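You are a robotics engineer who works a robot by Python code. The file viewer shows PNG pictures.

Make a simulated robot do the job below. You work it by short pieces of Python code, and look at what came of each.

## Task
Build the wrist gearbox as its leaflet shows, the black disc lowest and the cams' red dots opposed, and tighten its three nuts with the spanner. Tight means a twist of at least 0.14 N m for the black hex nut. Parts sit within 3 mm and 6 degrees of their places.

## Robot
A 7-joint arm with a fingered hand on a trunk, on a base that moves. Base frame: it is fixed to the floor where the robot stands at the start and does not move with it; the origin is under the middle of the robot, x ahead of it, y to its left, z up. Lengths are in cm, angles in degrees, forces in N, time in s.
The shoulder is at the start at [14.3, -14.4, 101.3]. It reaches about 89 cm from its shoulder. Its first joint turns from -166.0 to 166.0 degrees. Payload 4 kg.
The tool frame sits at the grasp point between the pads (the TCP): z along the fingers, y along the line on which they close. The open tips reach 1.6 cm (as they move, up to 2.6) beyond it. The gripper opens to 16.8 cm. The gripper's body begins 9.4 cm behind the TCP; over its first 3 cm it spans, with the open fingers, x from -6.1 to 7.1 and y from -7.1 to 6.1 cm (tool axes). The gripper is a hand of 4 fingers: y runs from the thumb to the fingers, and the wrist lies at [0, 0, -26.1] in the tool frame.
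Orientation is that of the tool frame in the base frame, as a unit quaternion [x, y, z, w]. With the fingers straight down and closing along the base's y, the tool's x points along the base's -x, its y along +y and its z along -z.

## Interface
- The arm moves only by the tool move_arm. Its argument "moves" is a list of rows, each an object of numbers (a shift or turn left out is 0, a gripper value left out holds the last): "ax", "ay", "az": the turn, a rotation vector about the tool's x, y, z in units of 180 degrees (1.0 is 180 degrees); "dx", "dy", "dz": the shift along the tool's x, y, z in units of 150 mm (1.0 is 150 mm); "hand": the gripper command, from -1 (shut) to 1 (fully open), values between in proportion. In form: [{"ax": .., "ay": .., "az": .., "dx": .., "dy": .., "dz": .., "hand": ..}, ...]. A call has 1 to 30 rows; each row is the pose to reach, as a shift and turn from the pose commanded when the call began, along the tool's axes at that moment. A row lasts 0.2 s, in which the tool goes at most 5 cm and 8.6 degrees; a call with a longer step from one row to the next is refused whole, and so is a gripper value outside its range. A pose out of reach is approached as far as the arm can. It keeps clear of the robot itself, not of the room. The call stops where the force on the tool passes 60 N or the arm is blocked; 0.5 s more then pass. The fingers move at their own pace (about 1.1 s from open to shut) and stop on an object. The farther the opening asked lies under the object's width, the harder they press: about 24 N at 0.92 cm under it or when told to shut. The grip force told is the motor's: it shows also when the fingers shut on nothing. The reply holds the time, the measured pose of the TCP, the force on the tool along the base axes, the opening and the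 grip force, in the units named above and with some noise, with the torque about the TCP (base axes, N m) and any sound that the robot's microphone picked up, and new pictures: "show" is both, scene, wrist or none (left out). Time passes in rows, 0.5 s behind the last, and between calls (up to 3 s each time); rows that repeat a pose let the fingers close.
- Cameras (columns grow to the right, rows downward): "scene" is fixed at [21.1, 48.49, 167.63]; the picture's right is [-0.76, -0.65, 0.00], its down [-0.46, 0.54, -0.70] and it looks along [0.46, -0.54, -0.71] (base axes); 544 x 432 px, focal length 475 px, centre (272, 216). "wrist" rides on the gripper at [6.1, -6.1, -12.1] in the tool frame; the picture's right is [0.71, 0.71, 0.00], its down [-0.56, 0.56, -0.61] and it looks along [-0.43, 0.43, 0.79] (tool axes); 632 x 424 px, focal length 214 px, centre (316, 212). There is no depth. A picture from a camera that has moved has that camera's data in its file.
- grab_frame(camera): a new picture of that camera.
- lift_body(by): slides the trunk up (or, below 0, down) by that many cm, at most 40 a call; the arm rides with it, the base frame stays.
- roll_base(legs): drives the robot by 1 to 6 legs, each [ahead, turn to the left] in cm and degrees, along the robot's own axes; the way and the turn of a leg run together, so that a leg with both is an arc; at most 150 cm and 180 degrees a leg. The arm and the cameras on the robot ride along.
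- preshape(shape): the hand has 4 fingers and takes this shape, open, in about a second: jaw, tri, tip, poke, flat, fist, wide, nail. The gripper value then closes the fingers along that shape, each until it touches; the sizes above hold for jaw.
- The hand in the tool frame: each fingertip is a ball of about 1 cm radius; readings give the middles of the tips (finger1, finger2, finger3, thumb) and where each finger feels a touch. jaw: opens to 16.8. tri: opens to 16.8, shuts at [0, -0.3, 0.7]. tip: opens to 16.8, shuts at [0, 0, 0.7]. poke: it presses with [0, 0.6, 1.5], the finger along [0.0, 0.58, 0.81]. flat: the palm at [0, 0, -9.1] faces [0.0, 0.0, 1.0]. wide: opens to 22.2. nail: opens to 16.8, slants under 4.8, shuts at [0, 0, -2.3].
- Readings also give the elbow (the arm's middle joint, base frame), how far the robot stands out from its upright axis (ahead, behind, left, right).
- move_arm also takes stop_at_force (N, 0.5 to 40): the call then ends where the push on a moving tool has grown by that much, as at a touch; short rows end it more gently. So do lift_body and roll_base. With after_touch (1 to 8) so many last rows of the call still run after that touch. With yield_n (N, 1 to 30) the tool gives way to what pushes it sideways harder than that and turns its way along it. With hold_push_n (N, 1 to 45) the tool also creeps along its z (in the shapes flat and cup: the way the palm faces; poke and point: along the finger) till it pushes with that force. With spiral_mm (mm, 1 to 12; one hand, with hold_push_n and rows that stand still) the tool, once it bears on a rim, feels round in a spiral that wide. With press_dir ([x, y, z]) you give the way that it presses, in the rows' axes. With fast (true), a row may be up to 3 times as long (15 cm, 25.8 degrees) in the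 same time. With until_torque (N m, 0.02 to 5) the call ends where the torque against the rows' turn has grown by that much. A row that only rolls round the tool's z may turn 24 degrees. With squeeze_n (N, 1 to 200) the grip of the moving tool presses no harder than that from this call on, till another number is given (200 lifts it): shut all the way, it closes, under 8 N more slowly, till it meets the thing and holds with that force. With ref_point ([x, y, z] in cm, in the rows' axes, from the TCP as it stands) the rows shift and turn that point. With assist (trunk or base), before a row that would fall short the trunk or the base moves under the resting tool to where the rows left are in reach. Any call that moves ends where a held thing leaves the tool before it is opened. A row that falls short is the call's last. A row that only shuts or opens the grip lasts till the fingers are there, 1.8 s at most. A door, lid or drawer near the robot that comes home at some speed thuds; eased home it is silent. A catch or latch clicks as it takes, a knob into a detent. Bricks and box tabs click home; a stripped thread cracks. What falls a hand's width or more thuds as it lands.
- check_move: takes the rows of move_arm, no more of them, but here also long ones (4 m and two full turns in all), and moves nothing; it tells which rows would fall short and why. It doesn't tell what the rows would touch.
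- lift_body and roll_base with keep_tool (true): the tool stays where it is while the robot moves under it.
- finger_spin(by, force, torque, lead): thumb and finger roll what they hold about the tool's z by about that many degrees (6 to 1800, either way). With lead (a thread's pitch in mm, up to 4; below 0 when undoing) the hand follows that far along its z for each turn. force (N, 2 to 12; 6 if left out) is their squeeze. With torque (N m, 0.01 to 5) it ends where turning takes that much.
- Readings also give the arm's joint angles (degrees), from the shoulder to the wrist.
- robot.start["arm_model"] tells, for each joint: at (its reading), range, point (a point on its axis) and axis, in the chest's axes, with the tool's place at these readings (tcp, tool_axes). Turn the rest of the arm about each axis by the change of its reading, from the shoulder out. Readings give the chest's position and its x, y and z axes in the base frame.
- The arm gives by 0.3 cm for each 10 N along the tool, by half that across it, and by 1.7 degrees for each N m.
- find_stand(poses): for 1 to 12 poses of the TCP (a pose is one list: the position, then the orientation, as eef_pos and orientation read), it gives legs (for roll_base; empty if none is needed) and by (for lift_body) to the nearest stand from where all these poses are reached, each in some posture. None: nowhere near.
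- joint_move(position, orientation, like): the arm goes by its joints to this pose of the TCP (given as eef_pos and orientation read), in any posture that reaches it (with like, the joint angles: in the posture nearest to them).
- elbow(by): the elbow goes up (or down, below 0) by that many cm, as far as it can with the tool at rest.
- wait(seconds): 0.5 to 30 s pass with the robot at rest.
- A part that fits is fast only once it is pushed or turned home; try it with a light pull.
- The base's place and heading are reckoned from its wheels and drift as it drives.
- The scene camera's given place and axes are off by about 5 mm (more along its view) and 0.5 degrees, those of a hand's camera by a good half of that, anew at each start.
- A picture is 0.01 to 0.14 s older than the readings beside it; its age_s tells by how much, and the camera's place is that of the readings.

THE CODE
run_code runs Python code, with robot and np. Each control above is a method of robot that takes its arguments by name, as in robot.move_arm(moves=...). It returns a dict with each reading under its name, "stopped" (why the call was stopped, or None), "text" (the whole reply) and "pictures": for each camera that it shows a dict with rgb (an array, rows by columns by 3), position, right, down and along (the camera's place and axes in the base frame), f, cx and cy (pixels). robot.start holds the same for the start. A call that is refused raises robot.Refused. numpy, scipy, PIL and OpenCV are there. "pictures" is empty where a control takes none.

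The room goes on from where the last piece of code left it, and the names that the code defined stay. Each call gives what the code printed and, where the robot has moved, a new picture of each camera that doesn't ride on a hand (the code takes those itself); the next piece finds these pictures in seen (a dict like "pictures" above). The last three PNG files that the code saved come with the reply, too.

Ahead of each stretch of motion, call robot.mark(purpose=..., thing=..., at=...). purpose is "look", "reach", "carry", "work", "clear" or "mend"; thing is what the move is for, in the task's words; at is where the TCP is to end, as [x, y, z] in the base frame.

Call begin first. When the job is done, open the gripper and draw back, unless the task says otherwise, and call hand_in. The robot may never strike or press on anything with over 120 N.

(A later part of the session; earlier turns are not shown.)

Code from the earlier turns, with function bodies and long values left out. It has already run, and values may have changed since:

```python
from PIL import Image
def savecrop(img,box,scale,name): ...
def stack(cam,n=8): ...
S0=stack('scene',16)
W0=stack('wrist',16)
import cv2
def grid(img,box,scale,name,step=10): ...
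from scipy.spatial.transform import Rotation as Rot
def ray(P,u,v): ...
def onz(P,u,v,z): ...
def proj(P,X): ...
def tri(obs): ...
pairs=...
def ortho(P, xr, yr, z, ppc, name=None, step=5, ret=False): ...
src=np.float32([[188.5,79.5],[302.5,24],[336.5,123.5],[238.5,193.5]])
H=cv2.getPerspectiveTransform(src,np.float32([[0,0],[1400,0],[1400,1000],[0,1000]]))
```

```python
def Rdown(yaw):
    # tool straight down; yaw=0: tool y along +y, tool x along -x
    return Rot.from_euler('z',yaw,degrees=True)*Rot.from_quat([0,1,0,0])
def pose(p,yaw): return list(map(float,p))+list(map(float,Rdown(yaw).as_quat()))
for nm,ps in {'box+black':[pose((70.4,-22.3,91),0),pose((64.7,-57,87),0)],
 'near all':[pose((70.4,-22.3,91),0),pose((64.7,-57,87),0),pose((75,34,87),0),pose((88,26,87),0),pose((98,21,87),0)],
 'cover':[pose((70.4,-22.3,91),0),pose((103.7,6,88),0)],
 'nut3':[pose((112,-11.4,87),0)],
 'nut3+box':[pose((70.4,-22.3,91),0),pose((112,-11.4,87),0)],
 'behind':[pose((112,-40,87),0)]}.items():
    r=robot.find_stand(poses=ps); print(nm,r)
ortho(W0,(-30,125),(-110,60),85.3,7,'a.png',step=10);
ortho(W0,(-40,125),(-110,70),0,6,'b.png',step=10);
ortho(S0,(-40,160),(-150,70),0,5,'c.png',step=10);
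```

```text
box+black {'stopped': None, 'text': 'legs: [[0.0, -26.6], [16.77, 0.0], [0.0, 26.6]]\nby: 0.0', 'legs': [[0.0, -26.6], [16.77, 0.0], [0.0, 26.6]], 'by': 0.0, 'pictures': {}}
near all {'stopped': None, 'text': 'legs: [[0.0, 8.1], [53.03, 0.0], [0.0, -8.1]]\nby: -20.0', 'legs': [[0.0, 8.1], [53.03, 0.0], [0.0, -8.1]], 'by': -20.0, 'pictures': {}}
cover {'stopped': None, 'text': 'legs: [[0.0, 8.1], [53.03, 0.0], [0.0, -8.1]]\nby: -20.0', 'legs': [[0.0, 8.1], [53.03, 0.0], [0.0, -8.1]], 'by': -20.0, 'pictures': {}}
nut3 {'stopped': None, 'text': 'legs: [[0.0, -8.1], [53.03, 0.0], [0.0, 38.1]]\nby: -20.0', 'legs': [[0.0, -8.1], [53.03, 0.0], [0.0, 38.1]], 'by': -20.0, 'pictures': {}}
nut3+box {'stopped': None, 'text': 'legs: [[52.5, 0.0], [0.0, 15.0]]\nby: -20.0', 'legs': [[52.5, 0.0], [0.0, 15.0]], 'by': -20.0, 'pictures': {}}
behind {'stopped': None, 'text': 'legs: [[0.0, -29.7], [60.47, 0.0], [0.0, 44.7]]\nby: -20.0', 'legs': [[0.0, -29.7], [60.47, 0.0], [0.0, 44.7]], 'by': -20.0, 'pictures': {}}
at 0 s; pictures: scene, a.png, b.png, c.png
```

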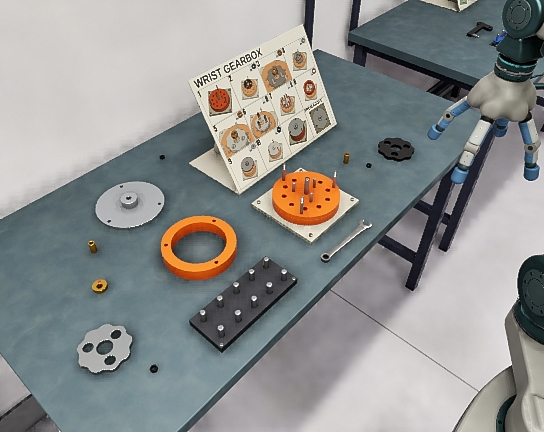

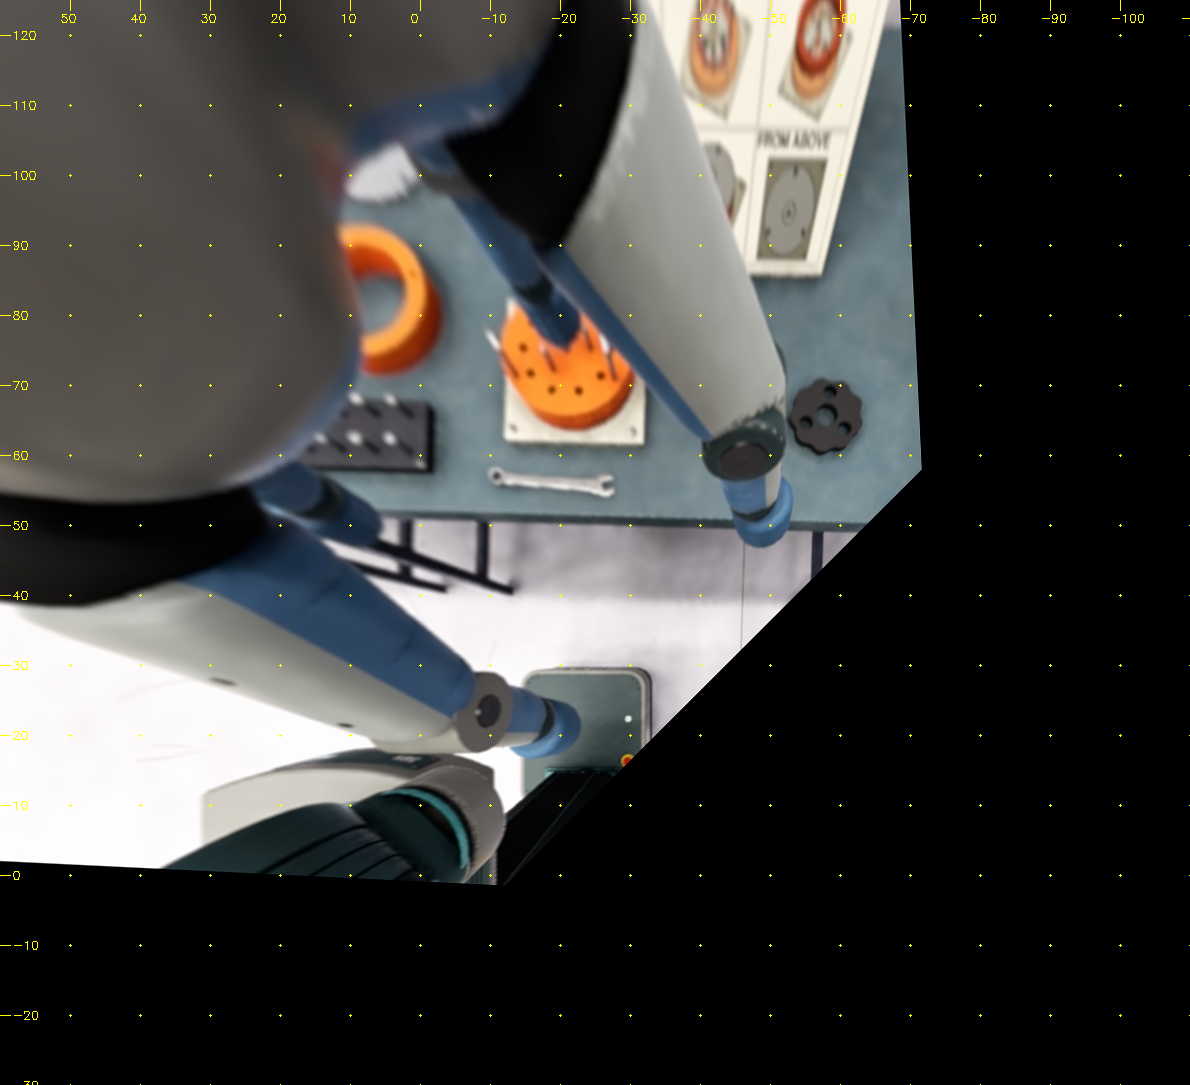

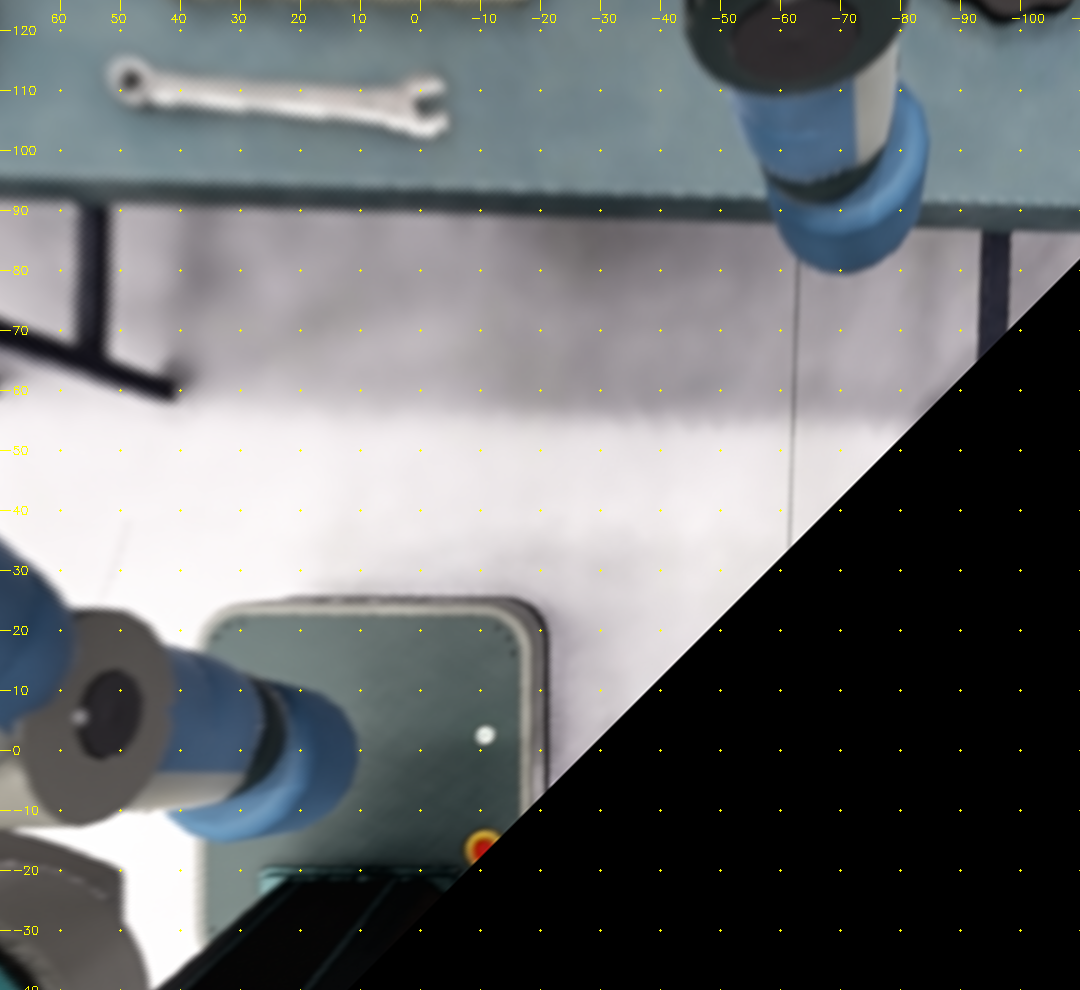

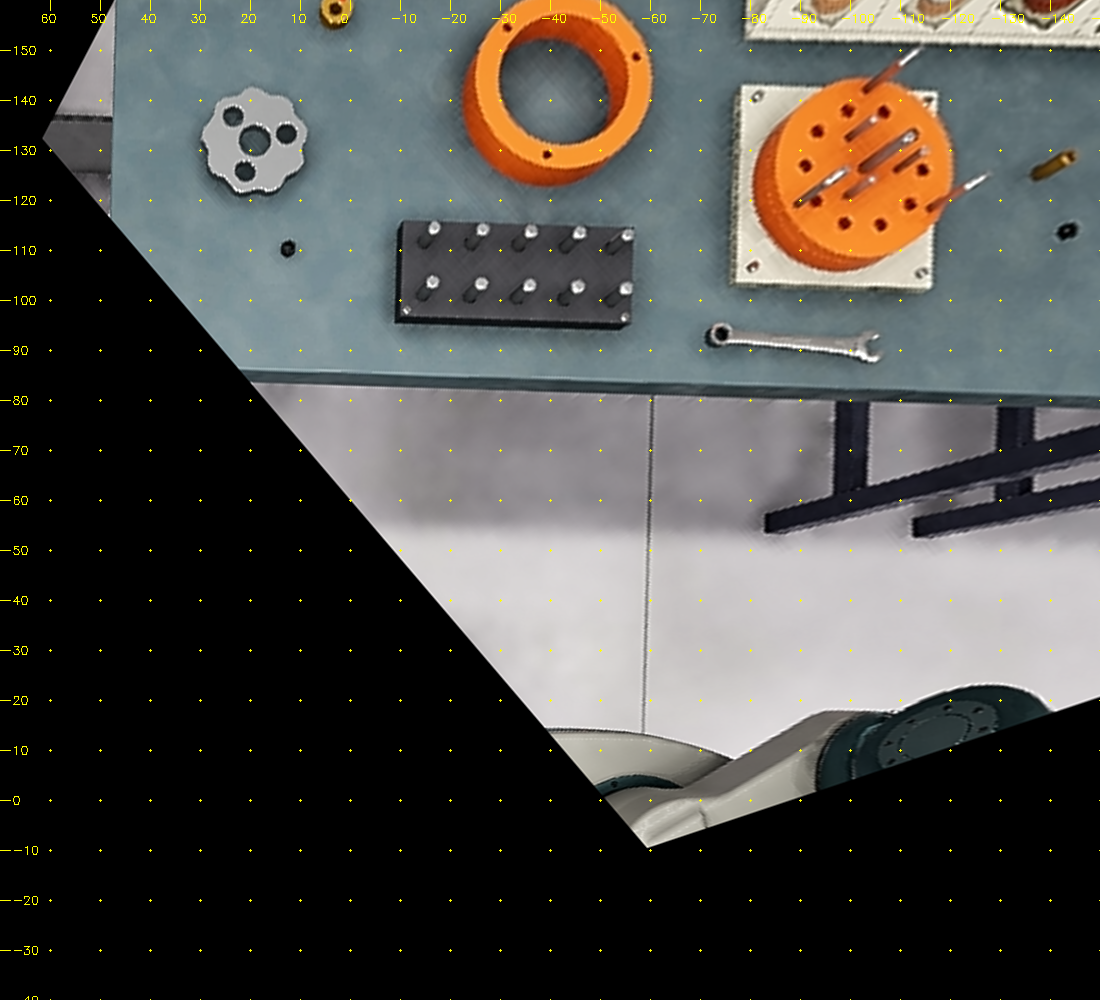

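```python
grid(W0['rgb'],(440,0,632,260),5,'a.png')
grid(S0['rgb'],(430,240,544,432),6,'b.png')
AM=robot.start['arm_model']
def FK(q,full=False):
    # chest frame; returns tcp, R
    R=np.eye(3); t=np.zeros(3); pts=[]
    for i in range(7):
        p=np.array(AM['point'][i]); a=np.array(AM['axis'][i]); a=a/np.linalg.norm(a)
        pts.append(R@p+t)
        Ri=Rot.from_rotvec(a*np.radians(q[i]-AM['at'][i])).as_matrix()
        t=R@(p-Ri@p)+t; R=R@Ri
    P=R@np.array(AM['tcp'])+t; Rt=R@np.array(AM['tool_axes']).T
    return (P,Rt,np.array(pts)) if full else (P,Rt)
for q in ([0,0,0,90,0,90,0],[0,0,84,2,0,90,0],[0,0,80,10,0,90,0]):
    P,Rt,pts=FK(q,True); print(q,P,Rt.T.round(2).tolist(),pts.round(1).tolist())
```

```text
[0, 0, 0, 90, 0, 90, 0] [54.84  0.01  3.75] [[-0.0, 1.0, -0.0], [1.0, 0.0, -0.0], [-0.0, -0.0, -1.0]] [[6.0, 0.0, -16.0], [22.6, 0.0, -8.0], [22.6, 0.0, 0.0], [26.2, 0.0, 26.2], [47.4, 0.0, 29.8], [54.8, 0.0, 29.8], [54.8, 0.0, 22.8]]
[0, 0, 84, 2, 0, 90, 0] [ 79.2    0.01 -21.25] [[0.0, 1.0, -0.0], [1.0, 0.0, 0.07], [0.07, -0.0, -1.0]] [[6.0, 0.0, -16.0], [22.6, 0.0, -8.0], [22.6, 0.0, 0.0], [49.1, 0.0, -0.8], [69.9, 0.0, 4.2], [77.4, 0.0, 4.8], [77.9, 0.0, -2.2]]
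[0, 0, 80, 10, 0, 90, 0] [ 77.7    0.01 -21.46] [[-0.0, 1.0, -0.0], [1.0, 0.0, -0.0], [-0.0, -0.0, -1.0]] [[6.0, 0.0, -16.0], [22.6, 0.0, -8.0], [22.6, 0.0, 0.0], [49.1, 0.0, 1.0], [70.2, 0.0, 4.6], [77.7, 0.0, 4.6], [77.7, 0.0, -2.4]]
at 0 s; pictures: a.png, b.png
```

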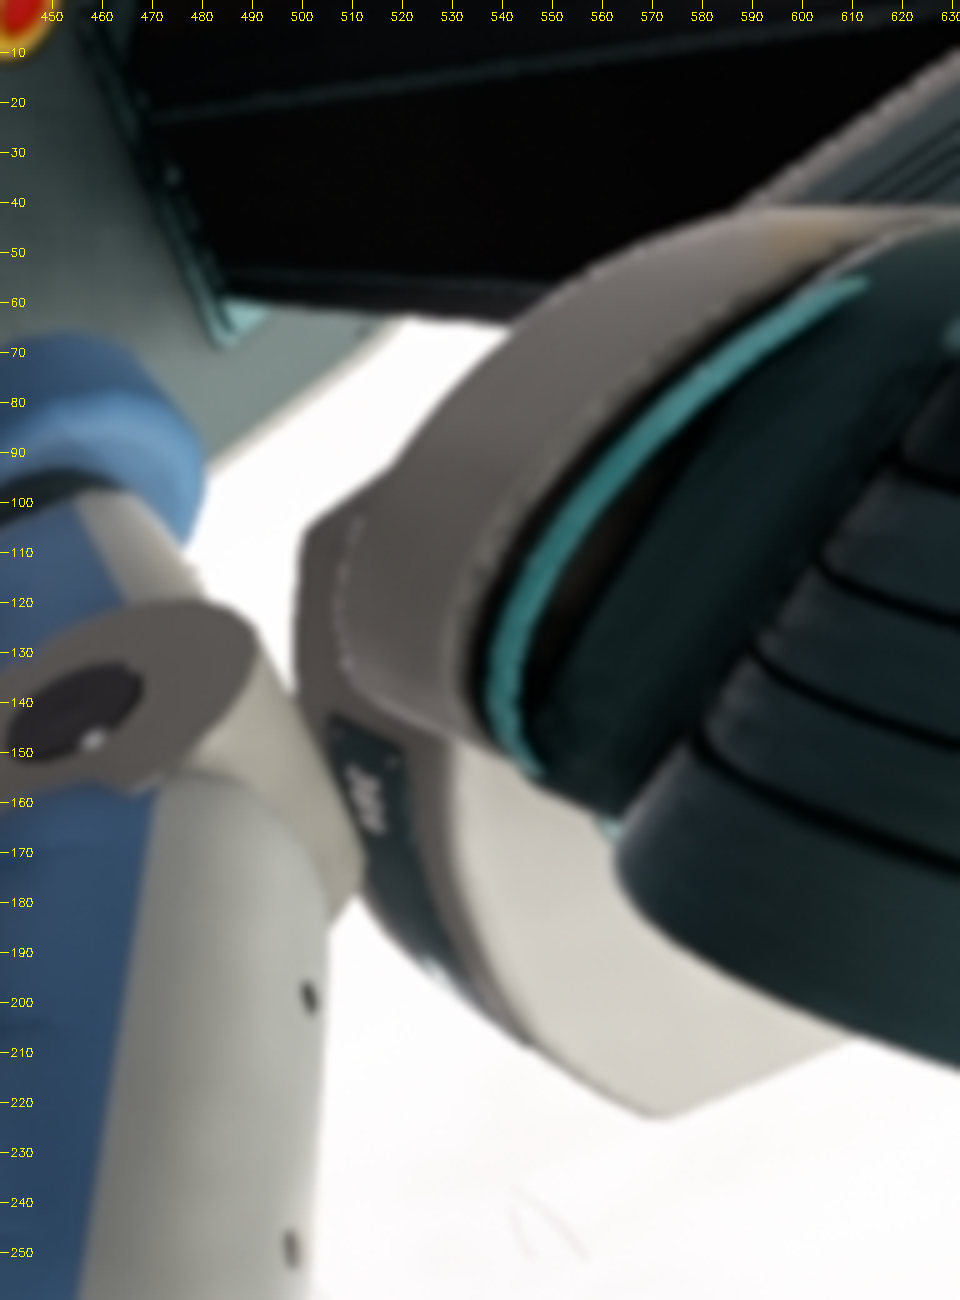

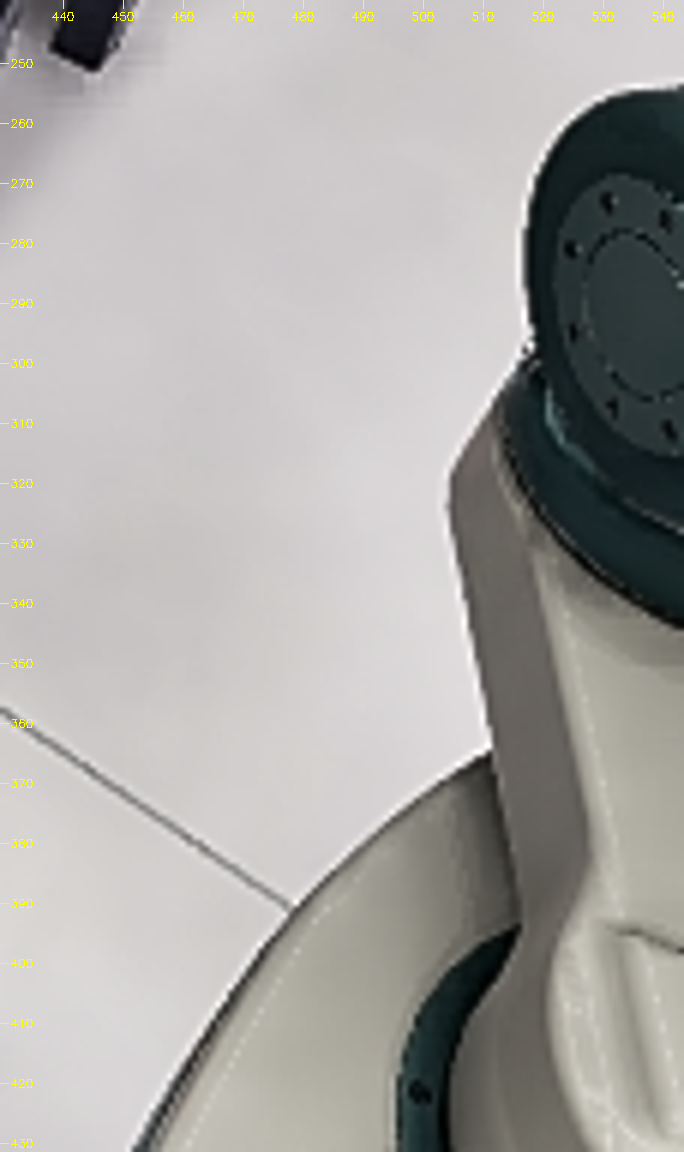

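```python
fr=[robot.grab_frame(camera='wrist') for i in range(5)]
print(fr[0]['text'])
for f in fr: p=f['pictures']['wrist']; print(repr(p['position']),p['along'].tolist(),p['age_s'])
print(np.std([f['pictures']['wrist']['rgb'].astype(float) for f in fr],0).mean())
# shelf corners
for z in (91,92,93): print('top corner',z,onz(W0,571,223,z), 'top front',onz(W0,531,170,z))
for z in (82,84,86,88): print('bottom corner',z,onz(W0,501,106,z),'bottom front',onz(W0,512,178,z),onz(W0,500,140,z))
for z in (84,88,92): print('scene front',z,onz(S0,478,391,z),onz(S0,511,365,z),onz(S0,452,430,z))
# camera in tool frame from the start reading
Rt=Rot.from_quat(robot.start['orientation']).as_matrix(); pt=np.array(robot.start['eef_pos'])
P=robot.start['pictures']['wrist']
print(Rt.T@(P['position']-pt),[ (Rt.T@P[k]).round(4).tolist() for k in('right','down','along')])
```

```text
taken
array([ 31.63, -38.49, 125.1 ]) [0.4357, 0.4347, -0.7882] 0.055
array([ 31.63, -38.49, 125.1 ]) [0.4357, 0.4347, -0.7882] 0.055
array([ 31.63, -38.49, 125.1 ]) [0.4357, 0.4347, -0.7882] 0.055
array([ 31.63, -38.49, 125.1 ]) [0.4357, 0.4347, -0.7882] 0.055
array([ 31.63, -38.49, 125.1 ]) [0.4357, 0.4347, -0.7882] 0.055
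5.06433061861137
top corner 91 [14.54 20.68 91.  ] top front [17.18  0.58 91.  ]
top corner 92 [15.04 18.95 92.  ] top front [17.61 -0.57 92.  ]
top corner 93 [15.54 17.21 93.  ] top front [18.03 -1.71 93.  ]
bottom corner 82 [13.77 -7.94 82.  ] bottom front [16.97 10.13 82.  ] [16.   -1.24 82.  ]
bottom corner 84 [14.6  -9.36 84.  ] bottom front [17.65  7.87 84.  ] [16.73 -2.96 84.  ]
bottom corner 86 [ 15.43 -10.77  86.  ] bottom front [18.33  5.61 86.  ] [17.45 -4.69 86.  ]
bottom corner 88 [ 16.26 -12.19  88.  ] bottom front [19.01  3.36 88.  ] [18.18 -6.42 88.  ]
scene front 84 [17.31 -4.89 84.  ] [ 14.66 -13.81  84.  ] [17.84  4.62 84.  ]
scene front 88 [17.49 -2.33 88.  ] [ 14.97 -10.83  88.  ] [17.99  6.72 88.  ]
scene front 92 [17.67  0.22 92.  ] [15.28 -7.85 92.  ] [18.15  8.82 92.  ]
[  6.04  -6.02 -11.88] [[0.705, 0.7092, 0.0015], [-0.5589, 0.5569, -0.6144], [-0.4366, 0.4323, 0.7891]]
at 0 s; pictures: none, as the robot has not moved
```

```python
LOG=[]; LAST=dict(robot.start)
def note(r):
    global LAST
    LAST=r; LOG.append({k:v for k,v in r.items() if k!='pictures'}); return r
def brief(r=None):
    r=r or LAST
    R=Rot.from_quat(r['orientation']).as_matrix()
    yaw=np.degrees(np.arctan2(-R[0,1],R[1,1])); tilt=np.degrees(np.arccos(np.clip(-R[2,2],-1,1)))
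    print('t',r['t'],'pos',r['eef_pos'],'yaw %.1f tilt %.1f'%(yaw,tilt),'F',r['ft_force'],'T',r['ft_torque'],'w',r['grip_width'],'ff',r['finger_force'],'stop',r['stopped'],'q',r['joint angles'])
    known=('t:','eef_pos','orientation','ft_force','ft_torque','grip_width','finger_force','shape','joint angles','elbow','trunk travel','robot x','stands out','chest','fingertips')
    for l in r['text'].split('\n'):
        if not l.startswith(known): print('   ',l)
CMD=[np.array(robot.start['eef_pos'],float),Rot.from_quat(robot.start['orientation'])]
def sync():
    CMD[0]=np.array(LAST['eef_pos'],float); CMD[1]=Rot.from_quat(LAST['orientation'])
def mkrows(poses,hands=None):
    p0,R0=CMD; rows=[]
    for i,(p,R) in enumerate(poses):
        d=R0.inv().apply(np.asarray(p,float)-p0)/15.0; a=(R0.inv()*R).as_rotvec()/np.pi
        row=dict(dx=float(d[0]),dy=float(d[1]),dz=float(d[2]),ax=float(a[0]),ay=float(a[1]),az=float(a[2]))
        if hands is not None and hands[i] is not None: row['hand']=float(hands[i])
        rows.append(row)
    return rows
def plan(wps,vmax=4.2,wmax=8.0,blend=3.0):
    # wps: list of (p,R); polyline with rounded corners, eased in and out; returns poses for rows
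    P=[CMD[0]]+[np.asarray(w[0],float) for w in wps]; Rs=[CMD[1]]+[w[1] for w in wps]
    seg=[max(np.linalg.norm(P[i+1]-P[i])/vmax,np.degrees((Rs[i].inv()*Rs[i+1]).magnitude())/wmax,1e-3) for i in range(len(wps))]
    T=np.concatenate([[0],np.cumsum(seg)])
    def at(t):
        t=min(max(t,0),T[-1]); i=min(np.searchsorted(T,t,side='right')-1,len(seg)-1); f=(t-T[i])/seg[i]
        return P[i]+f*(P[i+1]-P[i]), Rs[i]*Rot.from_rotvec((Rs[i].inv()*Rs[i+1]).as_rotvec()*f)
    L=T[-1]; n=int(np.ceil(L+1.0)) if L>1 else (2 if L>0.3 else 1)
    v=np.ones(n); 
    if n>=3: v[0]=v[-1]=0.5
    ts=np.cumsum(v)/v.sum()*L
    return [at(t) for t in ts]
def go(wps,hand=None,vmax=4.2,wmax=8.0,hold=0,quiet=False,**kw):
    poses=plan(wps,vmax,wmax); poses+= [poses[-1]]*hold
    r=None
    while poses:
        k=len(poses) if len(poses)<=30 else min(30,(len(poses)+1)//2)
        part,poses=poses[:k],poses[k:]
        rows=mkrows(part,[hand]*len(part))
        r=note(robot.move_arm(moves=rows,**kw))
        if r['stopped']: sync(); break
        CMD[0]=np.array(part[-1][0],float); CMD[1]=part[-1][1]
    if not quiet: brief(r)
    return r
def chk(wps):
    r=robot.check_move(moves=mkrows(wps)); print(r['text']); return r
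chk([((46,-52,106),Rdown(-45))])
robot.mark(purpose='reach',thing='black disc',at=[46,-52,106])
r=go([((46,-52,106),Rdown(-45))])
print(r['text'])
W1=stack('wrist',10); W1['rd']=LAST
savecrop(W1['rgb'],(0,0,632,424),2,'wrist.png')
ortho(W1,(45,130),(-110,20),85.3,8,'a.png',step=10);
```

```text
every row is in reach
fingertips at the last pose, as now bent (base frame): [[39.4, -45.5, 105.4], [52.5, -45.5, 105.4], [52.5, -58.7, 105.4], [39.3, -58.7, 105.4]]
t 1.9 pos [45.89, -52.17, 106.05] yaw -45.3 tilt 0.3 F [0.0, -0.4, 0.0] T [0.0, -0.02, 0.03] w 16.81 ff 0.1 stop None q [53.8, -1.3, 44.6, 39.1, -2.9, 96.4, -94.3]
    joints allow a turn about the tool's z of: [270.0, -80.0]
t: 1.9
eef_pos: [45.89, -52.17, 106.05]
orientation: [0.385, 0.923, -0.001, -0.002]
ft_force: [0.0, -0.4, 0.0]
ft_torque: [0.0, -0.02, 0.03]
grip_width: 16.81
finger_force: 0.1
shape: jaw
fingertips: [[9.25, -0.02, 0.72], [0.06, 9.36, 0.73], [-9.29, 0.04, 0.69], [0.01, -9.27, 0.76]]
joint angles: [53.8, -1.3, 44.6, 39.1, -2.9, 96.4, -94.3]
elbow: [28.38, -29.79, 125.33]
joints allow a turn about the tool's z of: [270.0, -80.0]
trunk travel left (down, up): [-57.7, 1.3]
robot x, y, heading: [-0.09, -0.05, -0.1]
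stands out: [53.9, 25.5, 26.7, 60.3]
chest position: [-0.09, 0.13, 109.22]
chest axes: [[1.0, 0.0, 0.0], [0.0, 1.0, 0.0], [0.0, 0.0, 1.0]]
at 2 s; pictures: scene, wrist.png, a.png
```

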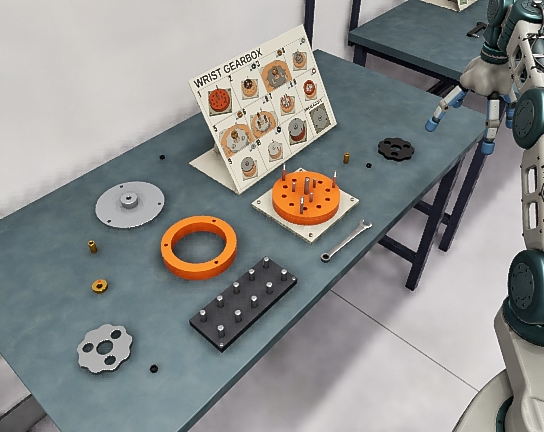

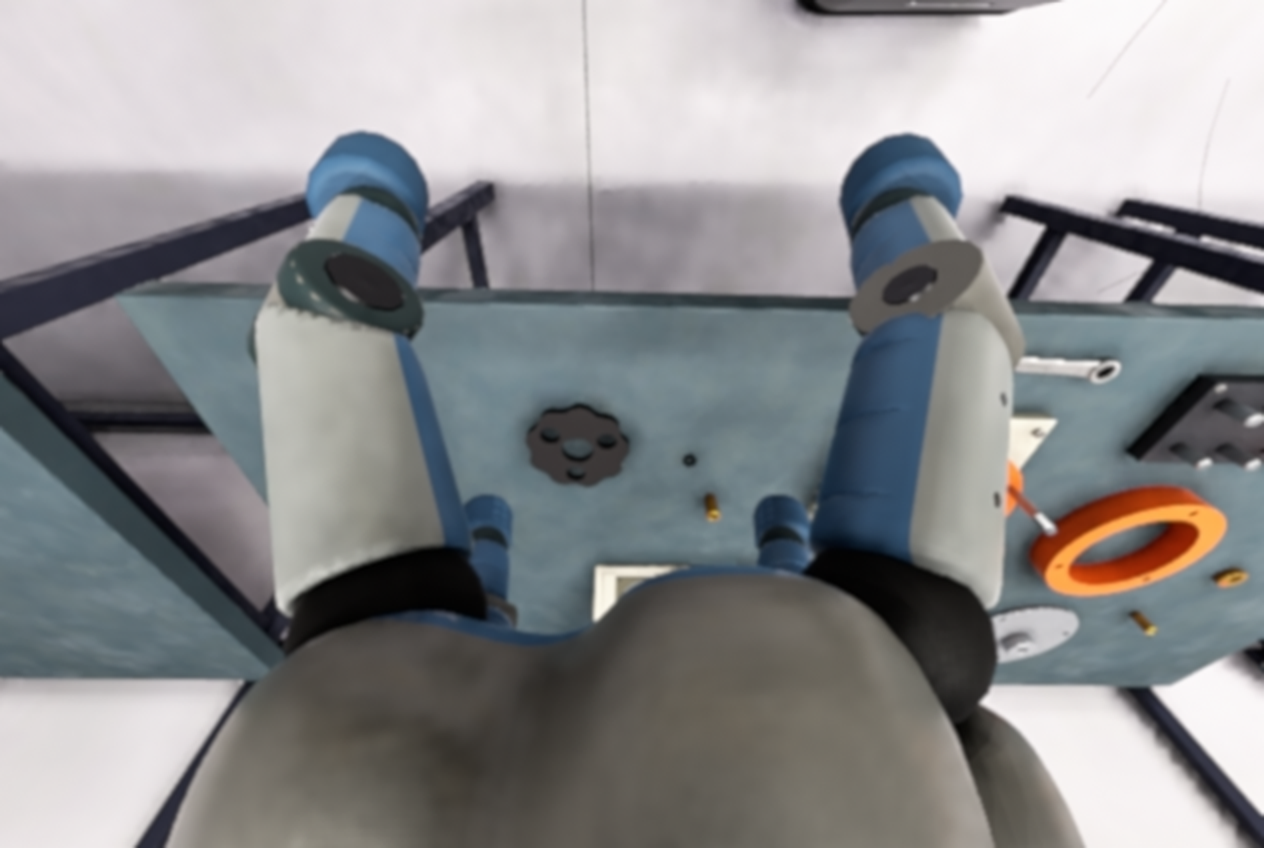

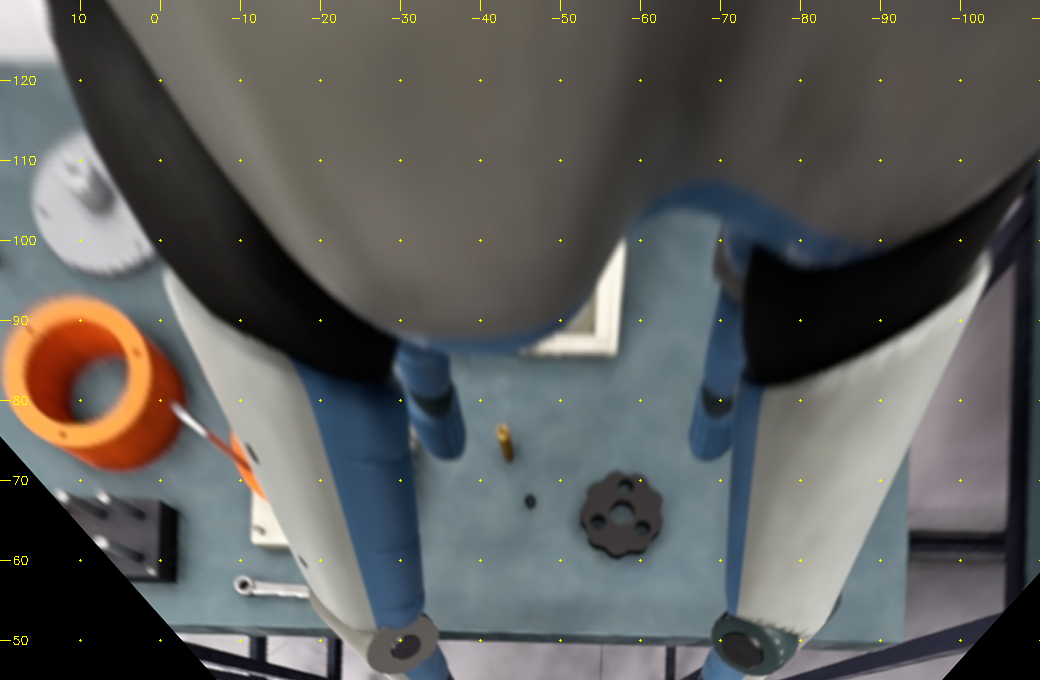

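```python
ortho(W1,(45,130),(-10,70),85.3,10,'a.png',step=10);
# leaflet corners
for nm,(u,v) in {'bl':(238.5,193.5),'br':(336.5,123.5),'foot back':(188.8,162.7)}.items(): print(nm,onz(S0,u,v,85.5))
bl=onz(S0,238.5,193.5,85.5); br=onz(S0,336.5,123.5,85.5); e=(br-bl)/np.linalg.norm(br-bl)
for nm,(u,v),b in (('tl',(188.5,79.5),bl),('tr',(302.5,24),br)):
    o,d=ray(S0,u,v); t=((b-o)@e)/(d@e); print(nm,o+t*d)
grid(S0['rgb'],(140,30,400,200),5,'b.png')
P=W1;Rt=Rot.from_quat(LAST['orientation']).as_matrix(); pt=np.array(LAST['eef_pos'])
print(Rt.T@(P['position']-pt),[ (Rt.T@P[k]).round(4).tolist() for k in('right','down','along')])
```

```text
bl [ 85.62 -14.18  85.5 ]
br [ 84.53 -56.19  85.5 ]
foot back [104.56 -14.44  85.5 ]
tl [ 99.93 -14.55 112.26]
tr [ 99.35 -56.58 111.59]
[  6.13  -5.95 -11.97] [[0.7076, 0.7066, 0.0019], [-0.5576, 0.56, -0.6128], [-0.4339, 0.4326, 0.7903]]
at 2 s; pictures: a.png, b.png
```

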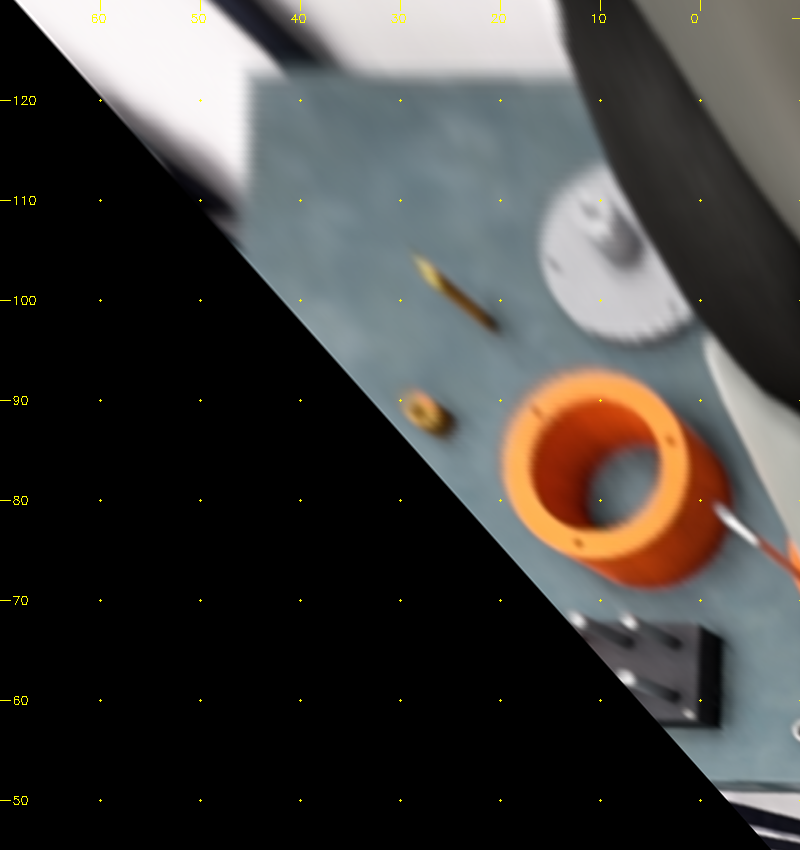

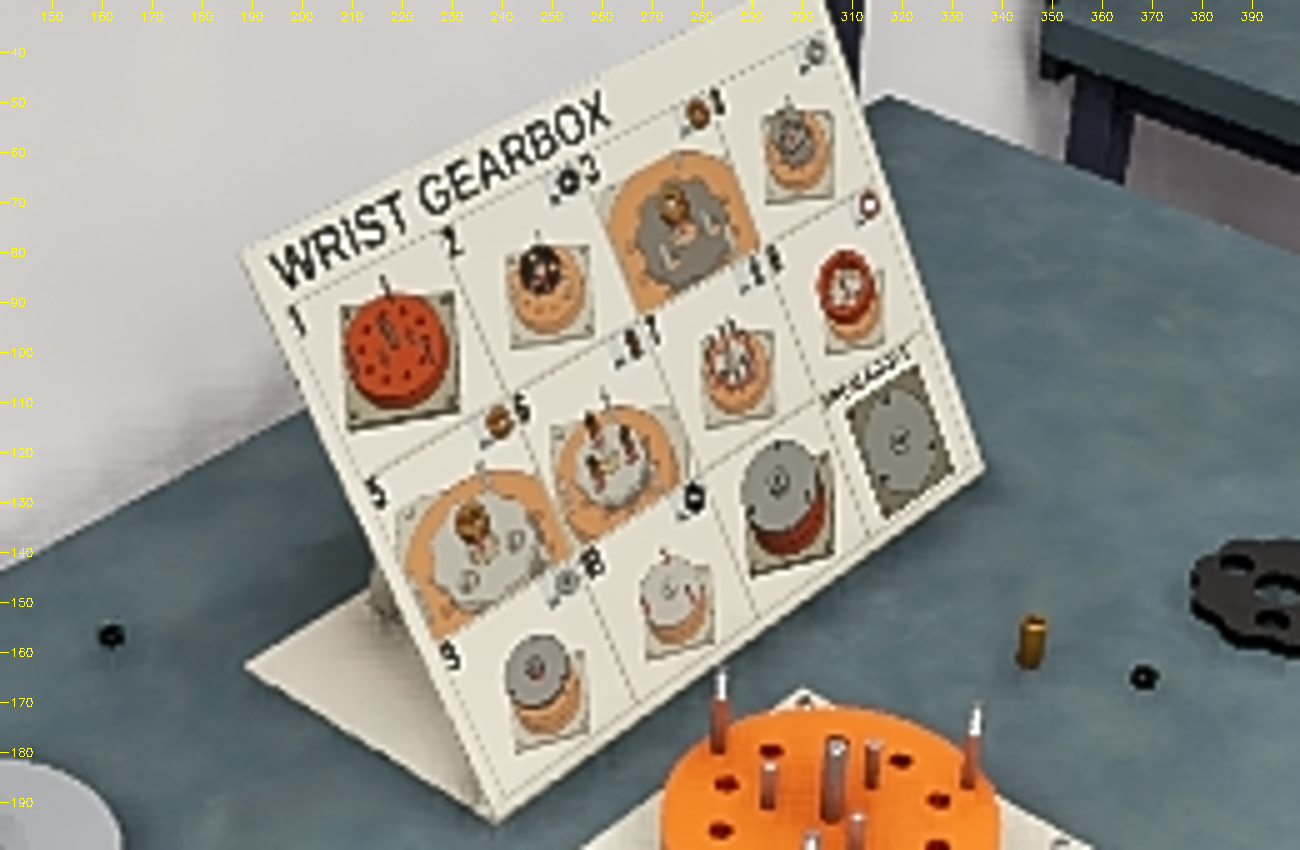

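```python
robot.mark(purpose='reach',thing='black disc',at=[64,-52,106])
r=note(robot.roll_base(legs=[[18,0]])); brief(); print(r['robot x, y, heading'])
r=note(robot.roll_base(legs=[[12.5,0]],keep_tool=True)); brief(); print(r['text']); sync()
W2=stack('wrist',10); W2['rd']=LAST
savecrop(W2['rgb'],(0,0,632,424),2,'wrist.png')
ortho(W2,(45,130),(-110,50),85.3,8,'a.png',step=10);
```

```text
t 3.8 pos [63.87, -51.99, 105.9] yaw -45.2 tilt 0.4 F [-0.6, -0.2, -0.1] T [0.02, -0.03, -0.02] w 16.81 ff 0.1 stop None q [53.9, -1.4, 44.2, 39.8, -2.8, 95.9, -94.5]
[17.7, -0.19, 0.2]
t 6.9 pos [63.89, -51.97, 105.89] yaw -45.0 tilt 0.4 F [-0.3, -0.2, -0.5] T [0.0, 0.03, 0.0] w 16.81 ff 0.1 stop None q [67.8, 2.0, 35.8, 53.9, -72.0, 90.3, -42.6]
t: 6.9
eef_pos: [63.89, -51.97, 105.89]
orientation: [0.383, 0.924, -0.003, -0.001]
ft_force: [-0.3, -0.2, -0.5]
ft_torque: [0.0, 0.03, 0.0]
grip_width: 16.81
finger_force: 0.1
shape: jaw
fingertips: [[9.25, -0.02, 0.72], [0.06, 9.36, 0.73], [-9.29, 0.04, 0.69], [0.01, -9.27, 0.76]]
joint angles: [67.8, 2.0, 35.8, 53.9, -72.0, 90.3, -42.6]
elbow: [48.87, -32.46, 128.78]
trunk travel left (down, up): [-57.6, 1.4]
robot x, y, heading: [30.37, 0.07, 0.2]
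stands out: [41.5, 25.5, 26.7, 60.3]
chest position: [30.5, 0.12, 109.2]
chest axes: [[1.0, 0.0028, -0.0004], [-0.0028, 1.0, 0.0001], [0.0004, -0.0001, 1.0]]
at 7 s; pictures: scene, wrist.png, a.png
```

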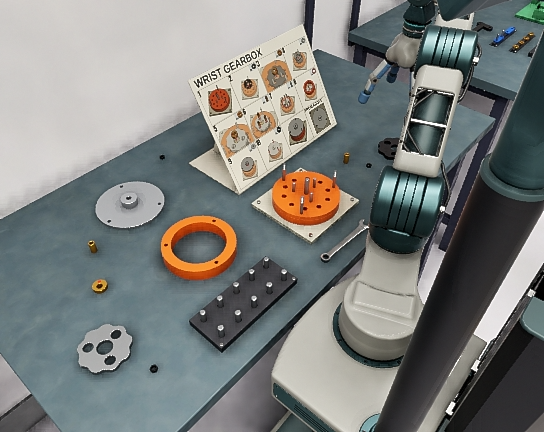

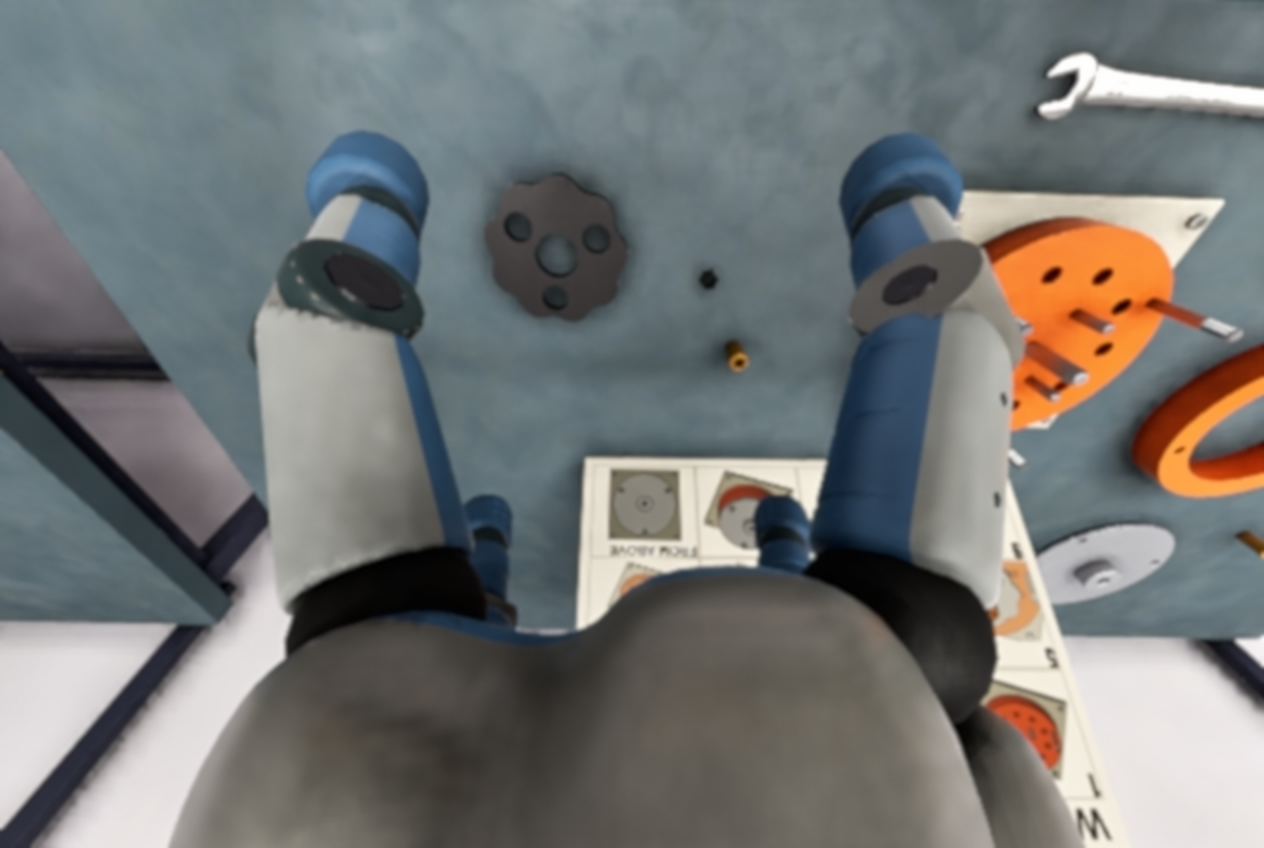

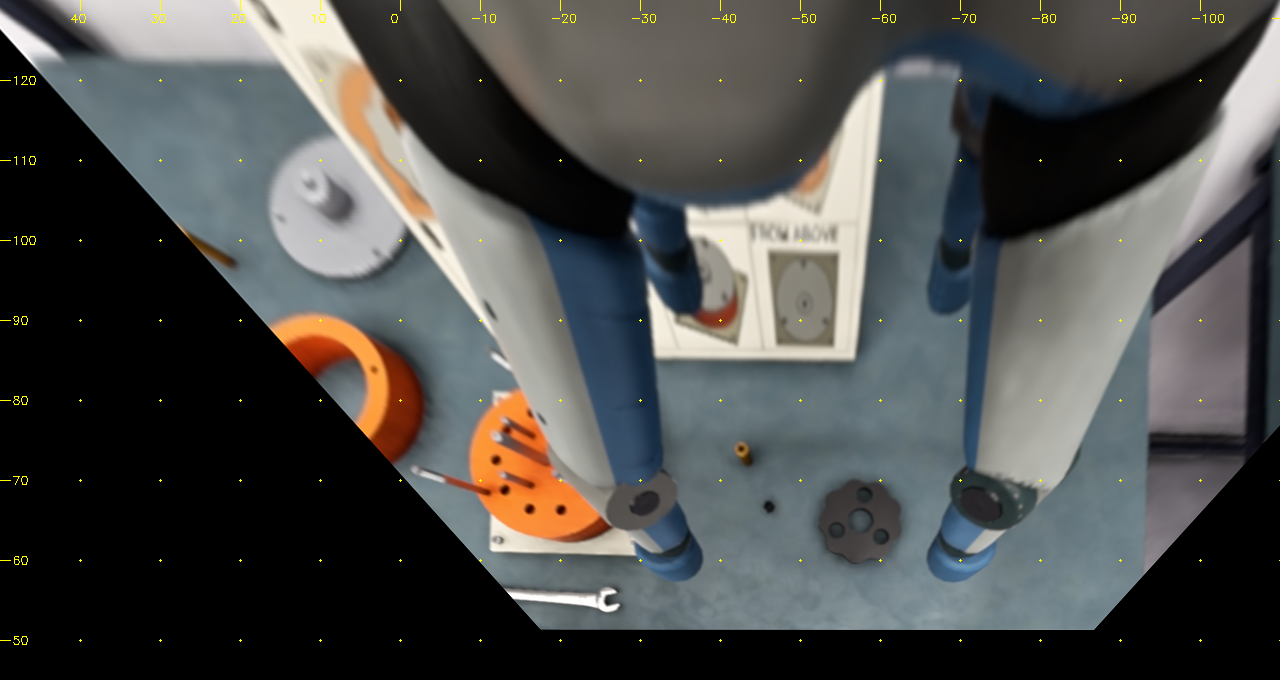

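```python
def plane_view(P,O,ex,ey,w,h,ppc,name=None):
    xs=np.arange(0,w,1/ppc); ys=np.arange(0,h,1/ppc); X,Y=np.meshgrid(xs,ys)
    pts=np.asarray(O)+X[...,None]*np.asarray(ex)+Y[...,None]*np.asarray(ey)
    uv=proj(P,pts).astype(np.float32)
    a=cv2.remap(np.asarray(P['rgb']).astype(np.float32),uv[...,0],uv[...,1],cv2.INTER_CUBIC)
    a=np.clip(a,0,255).astype(np.uint8)
    if name: Image.fromarray(a).save(name)
    return a
tl=np.array([99.9,-14.5,112.2]); LEX=np.array([-0.02,-1,0]); LEY=(bl-tl)/np.linalg.norm(bl-tl)
plane_view(W0,tl+LEX*18+LEY*2,LEX,LEY,26,20,50,'a.png');
ortho(W2,(58,72),(-65,-50),86.0,60,'b.png',step=1);
ortho(S0,(61,80),(-32,-13),89.05,50,'c.png',step=1);
```

```text
at 7 s; pictures: a.png, b.png, c.png
```

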